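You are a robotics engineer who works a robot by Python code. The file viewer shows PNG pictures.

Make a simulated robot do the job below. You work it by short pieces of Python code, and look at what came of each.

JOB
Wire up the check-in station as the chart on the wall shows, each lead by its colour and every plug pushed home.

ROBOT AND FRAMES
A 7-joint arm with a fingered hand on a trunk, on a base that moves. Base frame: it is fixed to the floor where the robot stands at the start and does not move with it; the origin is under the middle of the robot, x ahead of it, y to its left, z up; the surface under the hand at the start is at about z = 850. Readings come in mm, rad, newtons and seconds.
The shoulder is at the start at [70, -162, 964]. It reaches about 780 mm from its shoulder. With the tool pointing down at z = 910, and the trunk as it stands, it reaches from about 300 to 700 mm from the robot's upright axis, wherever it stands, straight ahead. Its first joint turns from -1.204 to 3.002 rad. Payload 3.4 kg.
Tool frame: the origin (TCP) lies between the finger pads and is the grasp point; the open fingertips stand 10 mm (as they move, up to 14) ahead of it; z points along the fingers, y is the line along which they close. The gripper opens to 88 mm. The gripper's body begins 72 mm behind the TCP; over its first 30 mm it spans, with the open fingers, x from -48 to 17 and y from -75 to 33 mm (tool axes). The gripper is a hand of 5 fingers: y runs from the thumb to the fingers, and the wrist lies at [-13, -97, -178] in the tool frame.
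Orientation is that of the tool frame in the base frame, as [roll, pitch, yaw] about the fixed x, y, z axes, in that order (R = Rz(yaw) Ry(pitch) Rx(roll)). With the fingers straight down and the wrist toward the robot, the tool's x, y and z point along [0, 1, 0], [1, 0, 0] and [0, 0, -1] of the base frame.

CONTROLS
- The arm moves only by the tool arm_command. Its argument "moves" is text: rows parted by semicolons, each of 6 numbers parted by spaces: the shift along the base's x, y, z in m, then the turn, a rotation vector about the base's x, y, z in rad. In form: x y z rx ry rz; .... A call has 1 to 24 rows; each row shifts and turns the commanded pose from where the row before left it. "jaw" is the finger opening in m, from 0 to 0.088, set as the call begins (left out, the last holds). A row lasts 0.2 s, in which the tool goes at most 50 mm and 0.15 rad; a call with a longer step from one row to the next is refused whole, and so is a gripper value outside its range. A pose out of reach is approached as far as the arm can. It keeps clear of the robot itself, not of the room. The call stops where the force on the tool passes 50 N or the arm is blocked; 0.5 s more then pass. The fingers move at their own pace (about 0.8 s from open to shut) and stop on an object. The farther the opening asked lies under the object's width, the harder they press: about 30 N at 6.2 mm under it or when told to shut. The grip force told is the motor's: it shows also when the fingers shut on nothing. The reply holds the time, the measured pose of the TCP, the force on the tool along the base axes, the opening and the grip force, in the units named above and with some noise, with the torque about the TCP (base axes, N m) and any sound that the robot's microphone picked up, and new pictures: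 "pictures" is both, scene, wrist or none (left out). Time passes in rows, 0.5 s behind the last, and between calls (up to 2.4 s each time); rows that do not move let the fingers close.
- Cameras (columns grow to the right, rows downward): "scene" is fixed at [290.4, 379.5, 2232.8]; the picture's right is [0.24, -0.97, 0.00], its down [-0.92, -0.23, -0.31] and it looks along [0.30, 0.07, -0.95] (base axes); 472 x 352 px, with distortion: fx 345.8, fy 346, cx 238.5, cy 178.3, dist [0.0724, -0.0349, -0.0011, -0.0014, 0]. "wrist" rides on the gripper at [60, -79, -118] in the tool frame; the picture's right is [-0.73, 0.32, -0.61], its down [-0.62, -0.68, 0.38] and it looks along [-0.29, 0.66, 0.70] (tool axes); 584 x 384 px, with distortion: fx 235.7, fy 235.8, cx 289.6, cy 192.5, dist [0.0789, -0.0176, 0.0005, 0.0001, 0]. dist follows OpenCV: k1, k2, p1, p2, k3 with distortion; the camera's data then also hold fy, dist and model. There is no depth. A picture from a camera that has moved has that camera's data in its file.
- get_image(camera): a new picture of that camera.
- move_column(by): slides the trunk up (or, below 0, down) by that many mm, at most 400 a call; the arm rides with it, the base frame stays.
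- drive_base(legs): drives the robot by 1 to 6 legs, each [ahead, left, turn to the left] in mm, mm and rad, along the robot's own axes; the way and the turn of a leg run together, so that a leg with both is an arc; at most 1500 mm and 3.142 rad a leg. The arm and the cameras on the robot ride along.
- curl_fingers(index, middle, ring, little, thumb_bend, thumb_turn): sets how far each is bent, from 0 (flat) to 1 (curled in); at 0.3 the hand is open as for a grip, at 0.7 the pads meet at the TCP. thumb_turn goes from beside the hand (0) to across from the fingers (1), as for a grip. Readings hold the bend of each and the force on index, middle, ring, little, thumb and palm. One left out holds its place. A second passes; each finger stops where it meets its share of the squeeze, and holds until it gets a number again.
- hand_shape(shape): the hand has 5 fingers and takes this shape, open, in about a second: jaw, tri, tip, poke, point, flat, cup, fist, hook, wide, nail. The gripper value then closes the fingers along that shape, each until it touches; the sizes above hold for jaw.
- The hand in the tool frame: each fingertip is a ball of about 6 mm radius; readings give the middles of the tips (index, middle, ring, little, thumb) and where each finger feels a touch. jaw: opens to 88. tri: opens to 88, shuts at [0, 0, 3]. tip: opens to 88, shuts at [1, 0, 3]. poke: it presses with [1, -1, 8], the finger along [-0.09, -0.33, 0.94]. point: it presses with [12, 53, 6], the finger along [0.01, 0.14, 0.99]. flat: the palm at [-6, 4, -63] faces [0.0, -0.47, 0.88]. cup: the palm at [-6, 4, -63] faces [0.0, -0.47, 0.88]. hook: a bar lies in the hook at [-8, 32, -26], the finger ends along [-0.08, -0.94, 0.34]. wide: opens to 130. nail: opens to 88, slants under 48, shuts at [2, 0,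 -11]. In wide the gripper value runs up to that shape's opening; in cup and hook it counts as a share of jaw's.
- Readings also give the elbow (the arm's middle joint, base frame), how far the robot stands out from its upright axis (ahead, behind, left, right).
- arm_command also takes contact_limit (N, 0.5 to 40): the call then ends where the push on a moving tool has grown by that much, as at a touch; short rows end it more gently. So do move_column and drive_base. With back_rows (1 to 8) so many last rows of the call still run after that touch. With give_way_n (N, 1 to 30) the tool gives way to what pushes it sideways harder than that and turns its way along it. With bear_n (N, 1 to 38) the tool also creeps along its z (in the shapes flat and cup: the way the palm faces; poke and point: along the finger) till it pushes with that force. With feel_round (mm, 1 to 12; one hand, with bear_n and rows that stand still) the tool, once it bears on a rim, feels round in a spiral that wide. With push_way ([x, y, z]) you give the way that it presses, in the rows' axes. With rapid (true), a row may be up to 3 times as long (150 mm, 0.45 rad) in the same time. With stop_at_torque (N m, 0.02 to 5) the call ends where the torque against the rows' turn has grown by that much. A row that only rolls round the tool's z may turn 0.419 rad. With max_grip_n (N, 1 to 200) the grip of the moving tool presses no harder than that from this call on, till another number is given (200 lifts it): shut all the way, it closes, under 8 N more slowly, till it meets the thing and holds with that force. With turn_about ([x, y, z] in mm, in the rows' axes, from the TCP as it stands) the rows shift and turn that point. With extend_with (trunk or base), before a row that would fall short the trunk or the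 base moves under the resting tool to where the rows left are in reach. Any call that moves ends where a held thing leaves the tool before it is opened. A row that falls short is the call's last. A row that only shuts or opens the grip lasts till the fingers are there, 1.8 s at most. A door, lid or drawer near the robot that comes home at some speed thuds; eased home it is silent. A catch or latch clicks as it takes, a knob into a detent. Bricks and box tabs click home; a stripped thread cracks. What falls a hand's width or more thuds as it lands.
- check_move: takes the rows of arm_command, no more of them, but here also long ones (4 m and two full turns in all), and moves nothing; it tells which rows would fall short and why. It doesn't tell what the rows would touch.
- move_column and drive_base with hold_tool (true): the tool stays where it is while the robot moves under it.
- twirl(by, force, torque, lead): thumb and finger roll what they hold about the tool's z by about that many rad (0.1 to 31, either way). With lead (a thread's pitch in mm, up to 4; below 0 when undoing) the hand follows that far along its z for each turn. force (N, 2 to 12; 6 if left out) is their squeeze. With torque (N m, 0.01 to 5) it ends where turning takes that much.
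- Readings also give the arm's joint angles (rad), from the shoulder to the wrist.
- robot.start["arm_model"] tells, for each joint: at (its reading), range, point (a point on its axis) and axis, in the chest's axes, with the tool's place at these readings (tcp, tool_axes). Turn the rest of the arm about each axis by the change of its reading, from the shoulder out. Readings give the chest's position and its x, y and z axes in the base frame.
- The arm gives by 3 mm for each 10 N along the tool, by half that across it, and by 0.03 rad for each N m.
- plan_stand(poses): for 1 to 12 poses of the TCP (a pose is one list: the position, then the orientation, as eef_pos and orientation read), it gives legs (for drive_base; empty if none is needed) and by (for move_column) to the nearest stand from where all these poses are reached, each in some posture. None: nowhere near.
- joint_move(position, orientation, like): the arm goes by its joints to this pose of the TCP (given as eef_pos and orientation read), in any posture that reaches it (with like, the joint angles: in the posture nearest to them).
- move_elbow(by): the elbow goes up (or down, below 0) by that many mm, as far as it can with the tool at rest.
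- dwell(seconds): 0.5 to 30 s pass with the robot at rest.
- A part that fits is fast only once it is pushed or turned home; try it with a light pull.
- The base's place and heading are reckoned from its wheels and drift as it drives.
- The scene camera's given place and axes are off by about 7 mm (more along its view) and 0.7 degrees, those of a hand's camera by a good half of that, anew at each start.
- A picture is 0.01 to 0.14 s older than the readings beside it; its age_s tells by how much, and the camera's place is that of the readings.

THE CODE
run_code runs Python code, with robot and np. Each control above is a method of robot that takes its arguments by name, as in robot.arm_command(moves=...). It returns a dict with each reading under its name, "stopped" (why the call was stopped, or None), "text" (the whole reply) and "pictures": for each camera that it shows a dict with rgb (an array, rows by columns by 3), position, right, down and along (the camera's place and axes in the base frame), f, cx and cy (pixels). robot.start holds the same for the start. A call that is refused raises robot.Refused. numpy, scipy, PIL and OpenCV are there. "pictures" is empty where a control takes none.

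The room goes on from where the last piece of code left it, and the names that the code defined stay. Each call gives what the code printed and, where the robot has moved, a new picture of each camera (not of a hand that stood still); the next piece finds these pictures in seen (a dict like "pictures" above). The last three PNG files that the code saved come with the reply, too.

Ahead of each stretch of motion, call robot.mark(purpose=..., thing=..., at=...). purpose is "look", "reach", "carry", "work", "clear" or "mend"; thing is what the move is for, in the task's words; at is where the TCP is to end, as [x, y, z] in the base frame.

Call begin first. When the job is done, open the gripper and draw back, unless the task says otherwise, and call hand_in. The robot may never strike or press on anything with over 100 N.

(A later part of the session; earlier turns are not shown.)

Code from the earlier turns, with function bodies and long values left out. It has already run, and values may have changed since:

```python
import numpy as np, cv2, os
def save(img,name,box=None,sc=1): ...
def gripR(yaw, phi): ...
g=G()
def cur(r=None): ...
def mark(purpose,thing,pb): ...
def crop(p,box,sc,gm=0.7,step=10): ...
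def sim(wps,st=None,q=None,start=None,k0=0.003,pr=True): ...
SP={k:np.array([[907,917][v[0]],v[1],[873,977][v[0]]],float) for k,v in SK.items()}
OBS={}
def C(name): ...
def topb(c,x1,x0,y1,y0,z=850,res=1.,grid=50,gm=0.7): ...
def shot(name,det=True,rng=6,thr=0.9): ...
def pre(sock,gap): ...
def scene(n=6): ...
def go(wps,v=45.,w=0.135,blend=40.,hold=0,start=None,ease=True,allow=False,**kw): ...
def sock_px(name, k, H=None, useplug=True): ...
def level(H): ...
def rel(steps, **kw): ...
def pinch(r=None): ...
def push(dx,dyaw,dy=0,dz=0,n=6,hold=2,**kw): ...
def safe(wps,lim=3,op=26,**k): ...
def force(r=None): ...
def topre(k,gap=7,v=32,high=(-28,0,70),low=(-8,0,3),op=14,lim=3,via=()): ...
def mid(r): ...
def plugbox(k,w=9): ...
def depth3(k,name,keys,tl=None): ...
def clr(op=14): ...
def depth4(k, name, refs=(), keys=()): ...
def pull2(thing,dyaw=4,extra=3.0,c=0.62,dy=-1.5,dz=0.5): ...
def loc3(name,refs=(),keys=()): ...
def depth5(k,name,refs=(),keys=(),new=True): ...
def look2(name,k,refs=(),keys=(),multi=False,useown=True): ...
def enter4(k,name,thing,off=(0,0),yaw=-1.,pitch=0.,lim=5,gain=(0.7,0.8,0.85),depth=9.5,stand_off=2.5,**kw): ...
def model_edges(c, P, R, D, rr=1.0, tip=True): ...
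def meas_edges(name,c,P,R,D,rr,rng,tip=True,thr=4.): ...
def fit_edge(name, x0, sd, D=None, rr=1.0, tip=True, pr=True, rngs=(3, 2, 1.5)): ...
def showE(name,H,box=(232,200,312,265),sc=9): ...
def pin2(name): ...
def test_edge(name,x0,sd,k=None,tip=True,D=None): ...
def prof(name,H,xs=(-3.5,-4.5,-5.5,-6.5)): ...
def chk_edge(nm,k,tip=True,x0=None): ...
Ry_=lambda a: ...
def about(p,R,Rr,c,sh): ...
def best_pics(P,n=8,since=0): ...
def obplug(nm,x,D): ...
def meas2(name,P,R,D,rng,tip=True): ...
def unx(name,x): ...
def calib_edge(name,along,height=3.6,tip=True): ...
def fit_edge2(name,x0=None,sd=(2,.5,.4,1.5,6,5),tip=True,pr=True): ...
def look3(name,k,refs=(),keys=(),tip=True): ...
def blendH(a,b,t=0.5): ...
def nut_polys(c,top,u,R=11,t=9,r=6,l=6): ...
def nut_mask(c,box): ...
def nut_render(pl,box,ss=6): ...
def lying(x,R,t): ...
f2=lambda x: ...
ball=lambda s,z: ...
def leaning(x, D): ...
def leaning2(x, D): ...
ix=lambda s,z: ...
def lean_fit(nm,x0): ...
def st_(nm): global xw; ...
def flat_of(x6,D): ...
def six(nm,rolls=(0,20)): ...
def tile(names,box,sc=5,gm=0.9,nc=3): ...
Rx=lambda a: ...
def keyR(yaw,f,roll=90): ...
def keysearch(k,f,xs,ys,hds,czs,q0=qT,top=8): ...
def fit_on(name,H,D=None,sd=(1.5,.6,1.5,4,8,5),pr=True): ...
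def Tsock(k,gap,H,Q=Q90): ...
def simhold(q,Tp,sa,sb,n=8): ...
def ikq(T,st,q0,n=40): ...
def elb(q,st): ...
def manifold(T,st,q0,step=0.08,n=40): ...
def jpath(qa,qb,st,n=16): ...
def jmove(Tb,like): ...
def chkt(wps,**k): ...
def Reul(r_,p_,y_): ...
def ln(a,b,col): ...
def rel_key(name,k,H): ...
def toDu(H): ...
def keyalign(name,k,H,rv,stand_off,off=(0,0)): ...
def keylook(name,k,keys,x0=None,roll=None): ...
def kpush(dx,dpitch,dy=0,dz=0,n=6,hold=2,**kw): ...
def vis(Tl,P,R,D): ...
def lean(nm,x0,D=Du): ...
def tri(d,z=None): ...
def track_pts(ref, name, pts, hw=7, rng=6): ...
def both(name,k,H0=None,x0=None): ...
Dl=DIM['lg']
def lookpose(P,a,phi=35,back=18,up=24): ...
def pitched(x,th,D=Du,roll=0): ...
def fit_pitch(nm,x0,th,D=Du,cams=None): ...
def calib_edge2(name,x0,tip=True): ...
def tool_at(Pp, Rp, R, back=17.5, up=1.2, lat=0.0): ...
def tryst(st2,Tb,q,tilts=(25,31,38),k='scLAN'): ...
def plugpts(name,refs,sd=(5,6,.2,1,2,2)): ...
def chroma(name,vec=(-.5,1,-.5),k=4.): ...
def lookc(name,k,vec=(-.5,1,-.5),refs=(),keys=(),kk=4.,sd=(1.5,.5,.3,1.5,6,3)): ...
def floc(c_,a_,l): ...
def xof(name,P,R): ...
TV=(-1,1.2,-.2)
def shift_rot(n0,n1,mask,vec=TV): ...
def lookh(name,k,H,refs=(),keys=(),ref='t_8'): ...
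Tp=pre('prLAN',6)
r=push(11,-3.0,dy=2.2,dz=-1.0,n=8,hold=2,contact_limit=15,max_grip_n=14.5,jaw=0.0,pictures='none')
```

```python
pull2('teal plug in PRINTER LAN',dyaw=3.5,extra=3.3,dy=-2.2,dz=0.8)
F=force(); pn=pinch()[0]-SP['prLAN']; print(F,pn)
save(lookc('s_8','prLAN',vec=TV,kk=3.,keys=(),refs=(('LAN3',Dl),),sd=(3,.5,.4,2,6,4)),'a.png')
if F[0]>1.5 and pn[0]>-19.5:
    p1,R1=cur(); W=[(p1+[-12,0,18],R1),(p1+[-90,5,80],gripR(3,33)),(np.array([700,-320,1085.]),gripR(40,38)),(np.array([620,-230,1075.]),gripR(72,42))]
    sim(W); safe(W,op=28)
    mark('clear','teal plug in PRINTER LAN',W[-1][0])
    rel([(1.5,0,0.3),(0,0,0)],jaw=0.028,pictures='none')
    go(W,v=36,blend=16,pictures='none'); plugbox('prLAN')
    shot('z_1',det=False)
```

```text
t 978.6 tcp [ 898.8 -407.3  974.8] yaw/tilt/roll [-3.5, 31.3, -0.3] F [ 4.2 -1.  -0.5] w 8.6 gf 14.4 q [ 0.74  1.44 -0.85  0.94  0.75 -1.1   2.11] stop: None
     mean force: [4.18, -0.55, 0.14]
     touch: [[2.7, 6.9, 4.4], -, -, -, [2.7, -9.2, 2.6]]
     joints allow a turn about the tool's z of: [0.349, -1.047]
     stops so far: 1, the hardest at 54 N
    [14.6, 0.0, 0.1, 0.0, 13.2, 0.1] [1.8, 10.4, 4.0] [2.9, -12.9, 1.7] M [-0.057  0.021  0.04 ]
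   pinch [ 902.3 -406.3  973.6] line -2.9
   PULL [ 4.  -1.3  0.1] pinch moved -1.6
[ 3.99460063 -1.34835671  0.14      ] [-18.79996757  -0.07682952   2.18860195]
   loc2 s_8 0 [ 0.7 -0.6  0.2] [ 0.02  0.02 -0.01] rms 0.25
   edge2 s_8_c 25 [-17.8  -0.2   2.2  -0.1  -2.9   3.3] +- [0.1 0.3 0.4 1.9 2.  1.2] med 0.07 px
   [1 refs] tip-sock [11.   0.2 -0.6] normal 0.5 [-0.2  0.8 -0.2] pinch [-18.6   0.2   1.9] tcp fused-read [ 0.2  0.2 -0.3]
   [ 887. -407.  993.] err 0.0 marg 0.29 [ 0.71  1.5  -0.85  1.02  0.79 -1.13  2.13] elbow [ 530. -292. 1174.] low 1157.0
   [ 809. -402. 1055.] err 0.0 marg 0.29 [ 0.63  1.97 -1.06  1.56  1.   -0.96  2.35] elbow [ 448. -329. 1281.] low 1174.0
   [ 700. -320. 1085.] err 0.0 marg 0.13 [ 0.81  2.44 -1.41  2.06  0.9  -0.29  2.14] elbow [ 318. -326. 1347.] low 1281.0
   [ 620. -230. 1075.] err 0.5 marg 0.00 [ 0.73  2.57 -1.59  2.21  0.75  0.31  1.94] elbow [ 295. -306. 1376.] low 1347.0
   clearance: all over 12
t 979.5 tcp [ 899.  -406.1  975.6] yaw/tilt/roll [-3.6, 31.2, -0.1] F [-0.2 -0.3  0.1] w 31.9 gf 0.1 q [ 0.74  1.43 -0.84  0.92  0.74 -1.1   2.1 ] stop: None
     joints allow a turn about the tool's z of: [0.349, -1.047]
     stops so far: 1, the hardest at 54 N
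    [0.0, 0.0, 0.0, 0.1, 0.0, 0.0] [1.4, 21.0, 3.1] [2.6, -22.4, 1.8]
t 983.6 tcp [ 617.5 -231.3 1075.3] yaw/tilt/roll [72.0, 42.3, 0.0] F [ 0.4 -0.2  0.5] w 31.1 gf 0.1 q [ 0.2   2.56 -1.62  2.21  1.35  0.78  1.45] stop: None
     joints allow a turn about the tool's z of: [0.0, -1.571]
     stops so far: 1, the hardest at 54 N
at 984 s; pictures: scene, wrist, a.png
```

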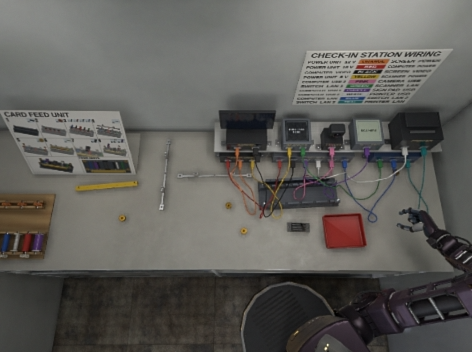

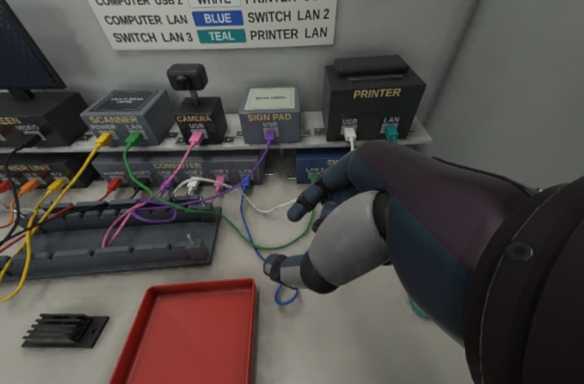

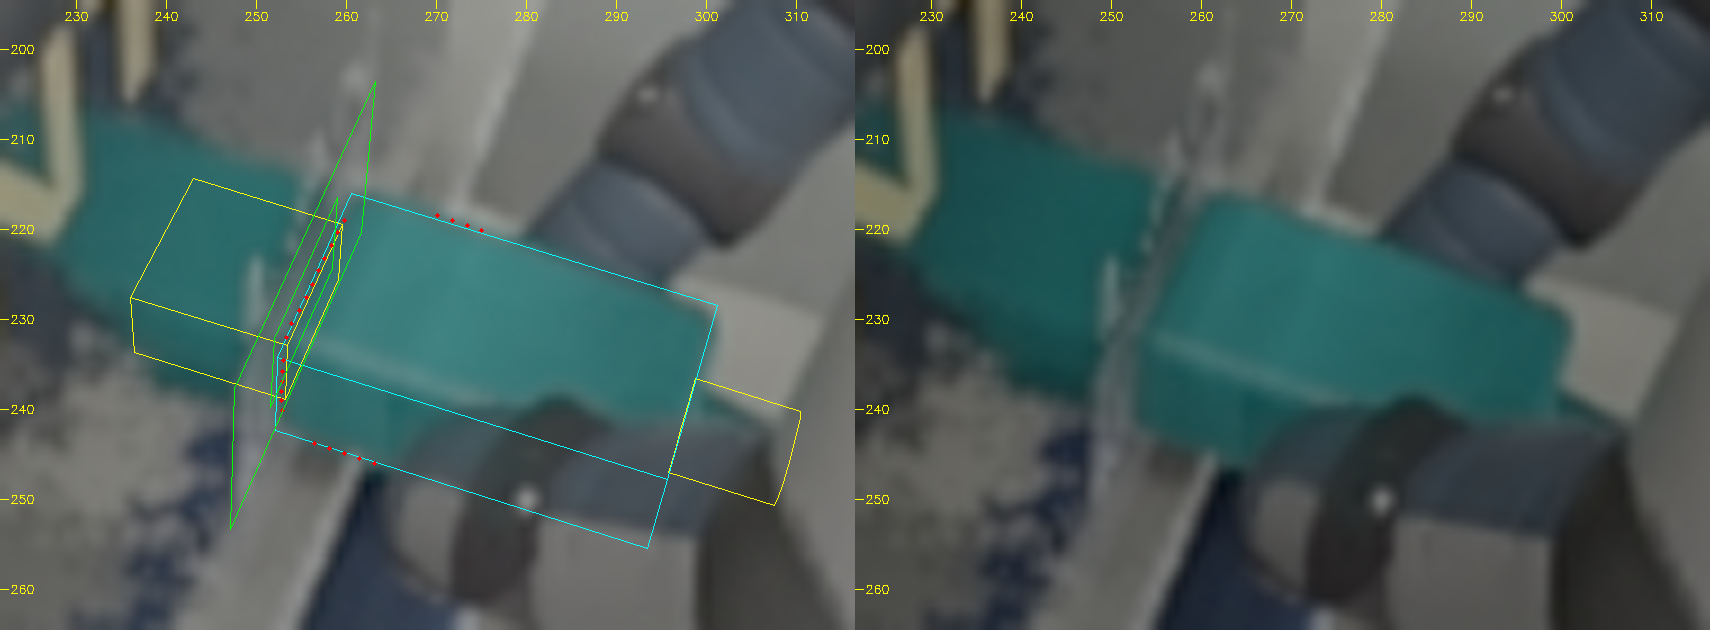

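```python
sc=scene(12); PICS_sc=sc
s0=dict(sc); s0['rgb']=robot.start['pictures']['scene']['rgb'].astype(float)
save(np.vstack([topb(s0,1000,450,1000,-520,res=1.0,z=860,grid=100),topb(sc,1000,450,1000,-520,res=1.0,z=860,grid=100)]),'a.png')
def row(z,keys):
    im=topb(sc,935,845,390,-440,res=0.5,z=z,grid=0)
    for k in keys:
        u=int((390-SP[k][1])/0.5); v=int((935-SP[k][0])/0.5); cv2.line(im,(u-24,v),(u-18,v),(0,255,0),1); cv2.line(im,(u+18,v),(u+24,v),(0,255,0),1); cv2.putText(im,k,(u-20,175),0,0.45,(255,255,0),1)
    return im
lo=['PU19','PU12','PU5','cPOW','cVID','USB1','USB2','USB3','cLAN','LAN1','LAN2','LAN3']; up=['sPOW','sVID','scPOW','scLAN','cam','sign','prUSB','prLAN']
save(np.vstack([row(974,up),row(879,lo),cv2.resize(crop(sc,(285,45,462,110),9),(1660,610))]),'b.png')
save(np.vstack([crop(C('z_1'),(0,0,440,230),3.5)]),'c.png')
```

```text
at 984 s; pictures: a.png, b.png, c.png
```

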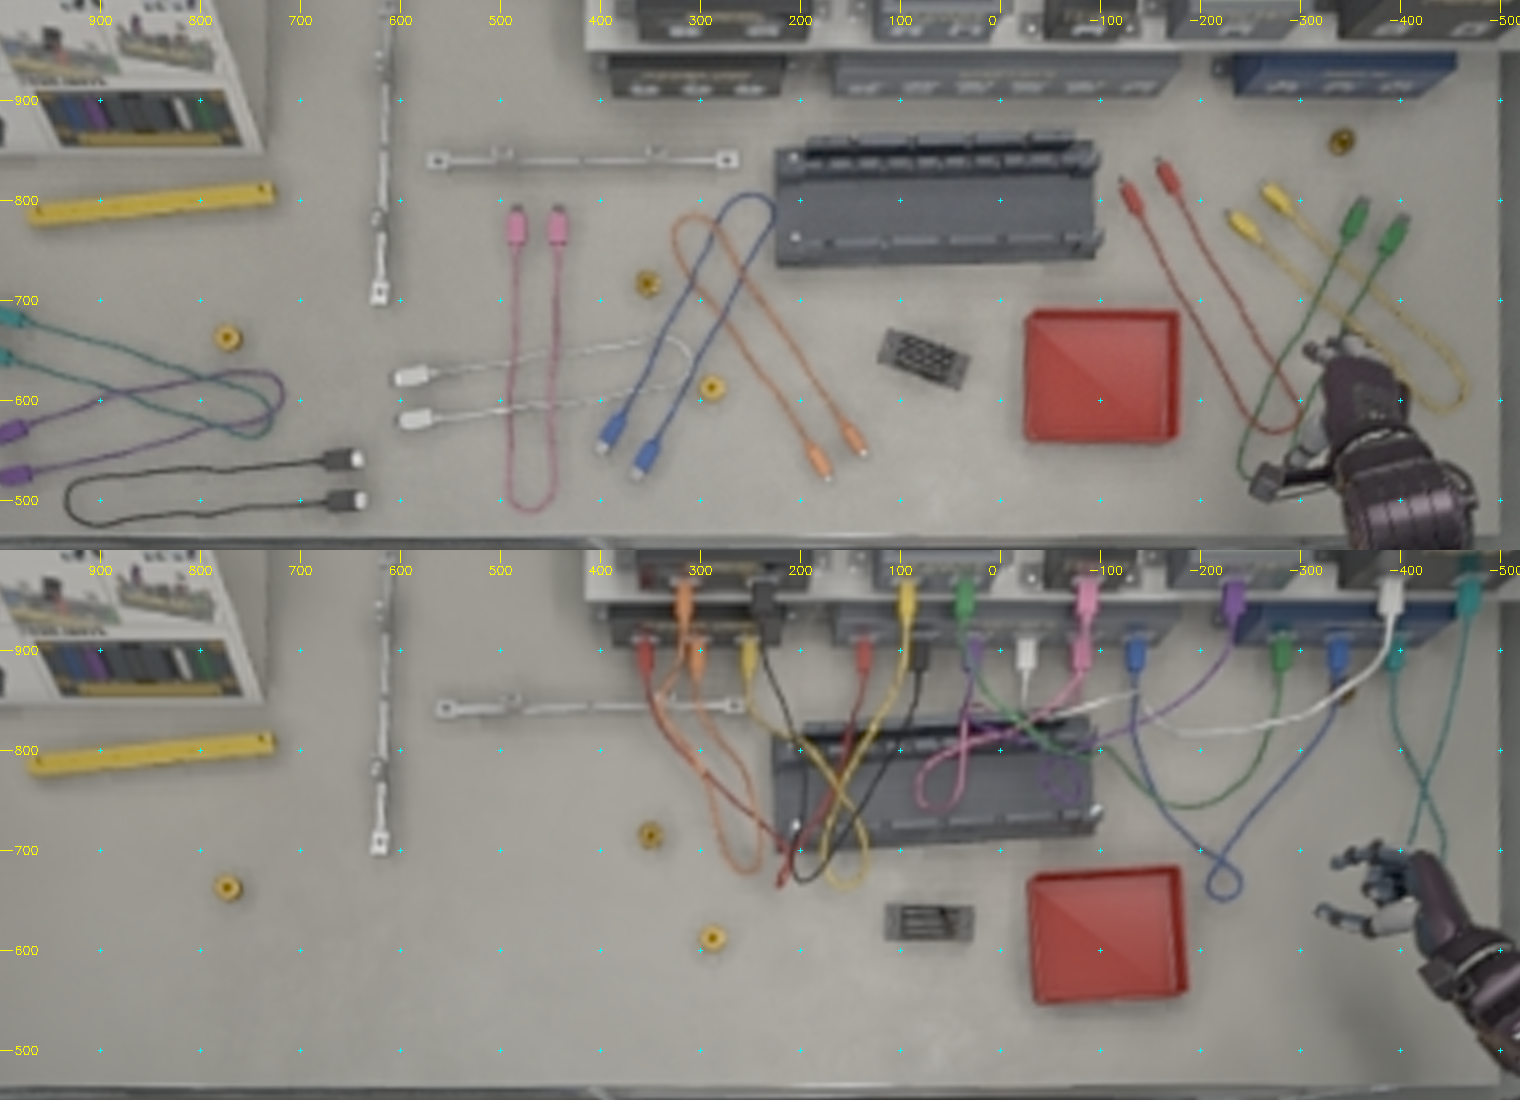

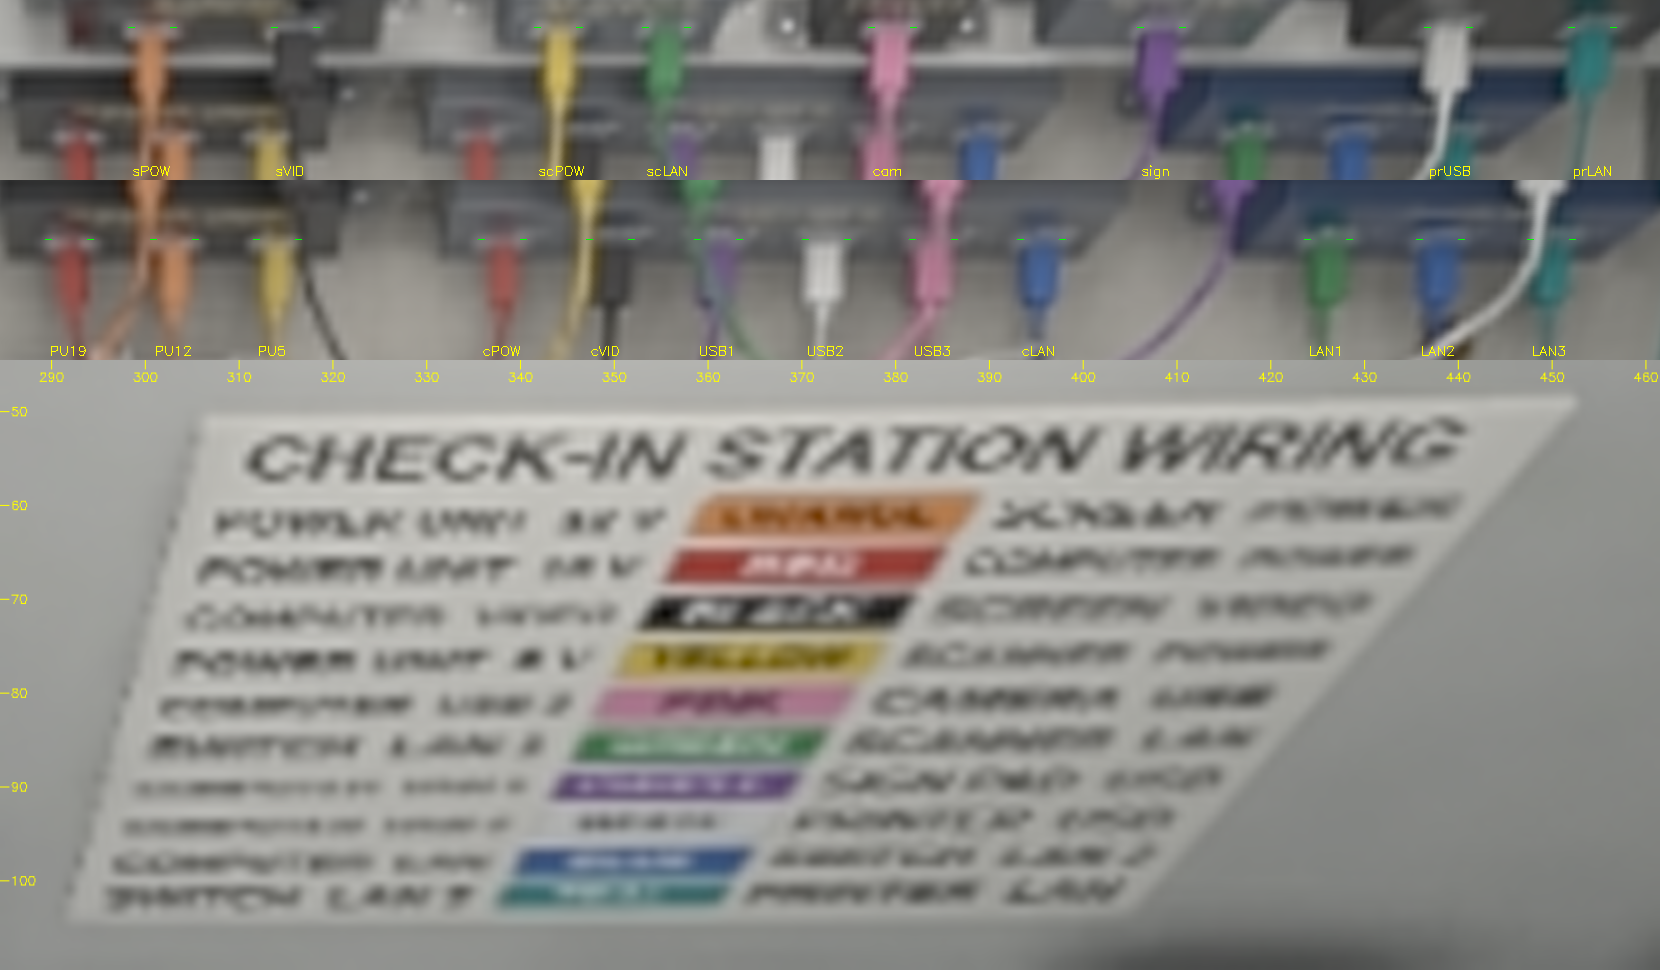

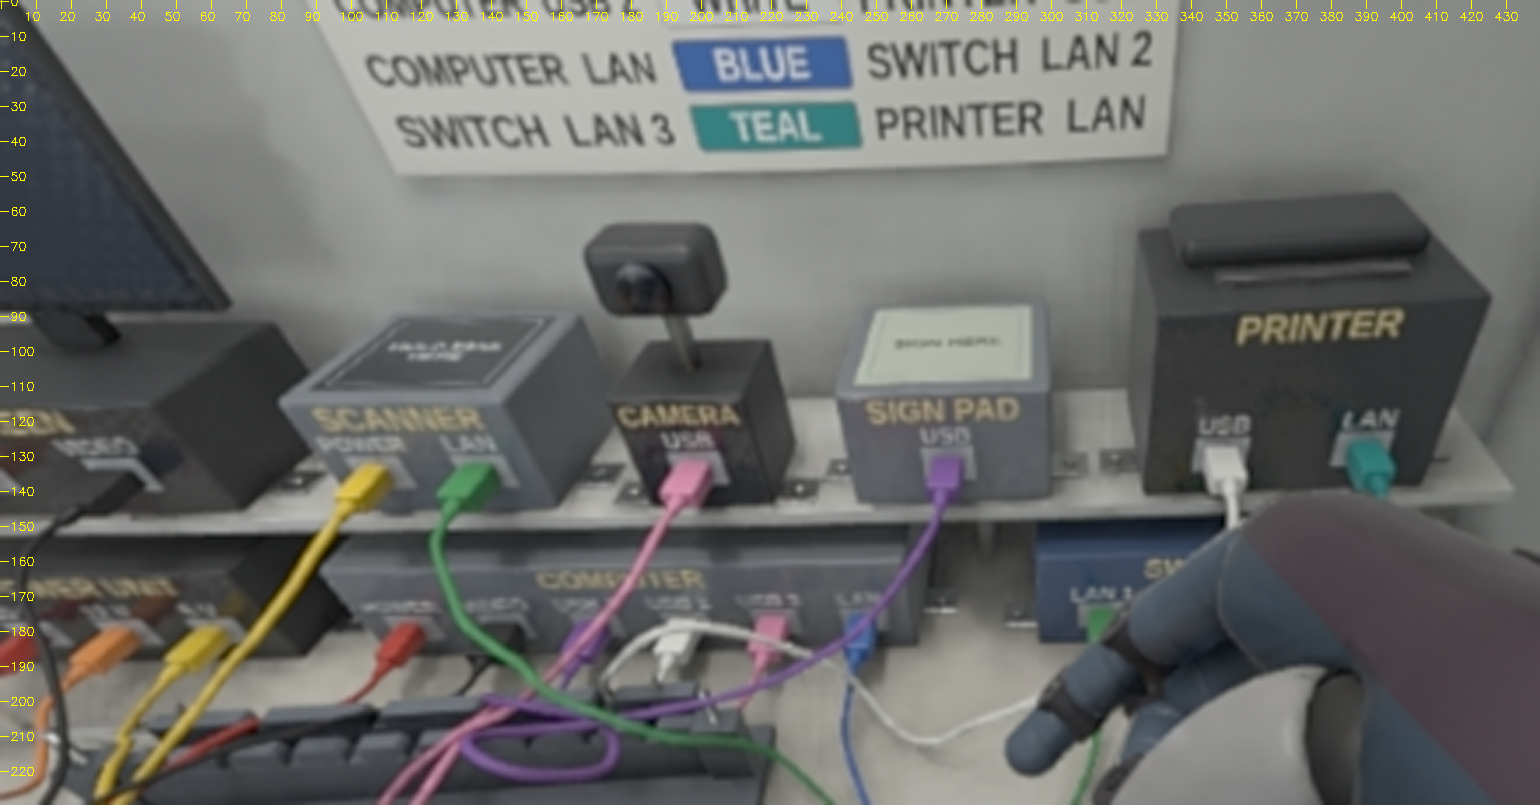

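Request:
hand_in()

```text
Handed in.
```

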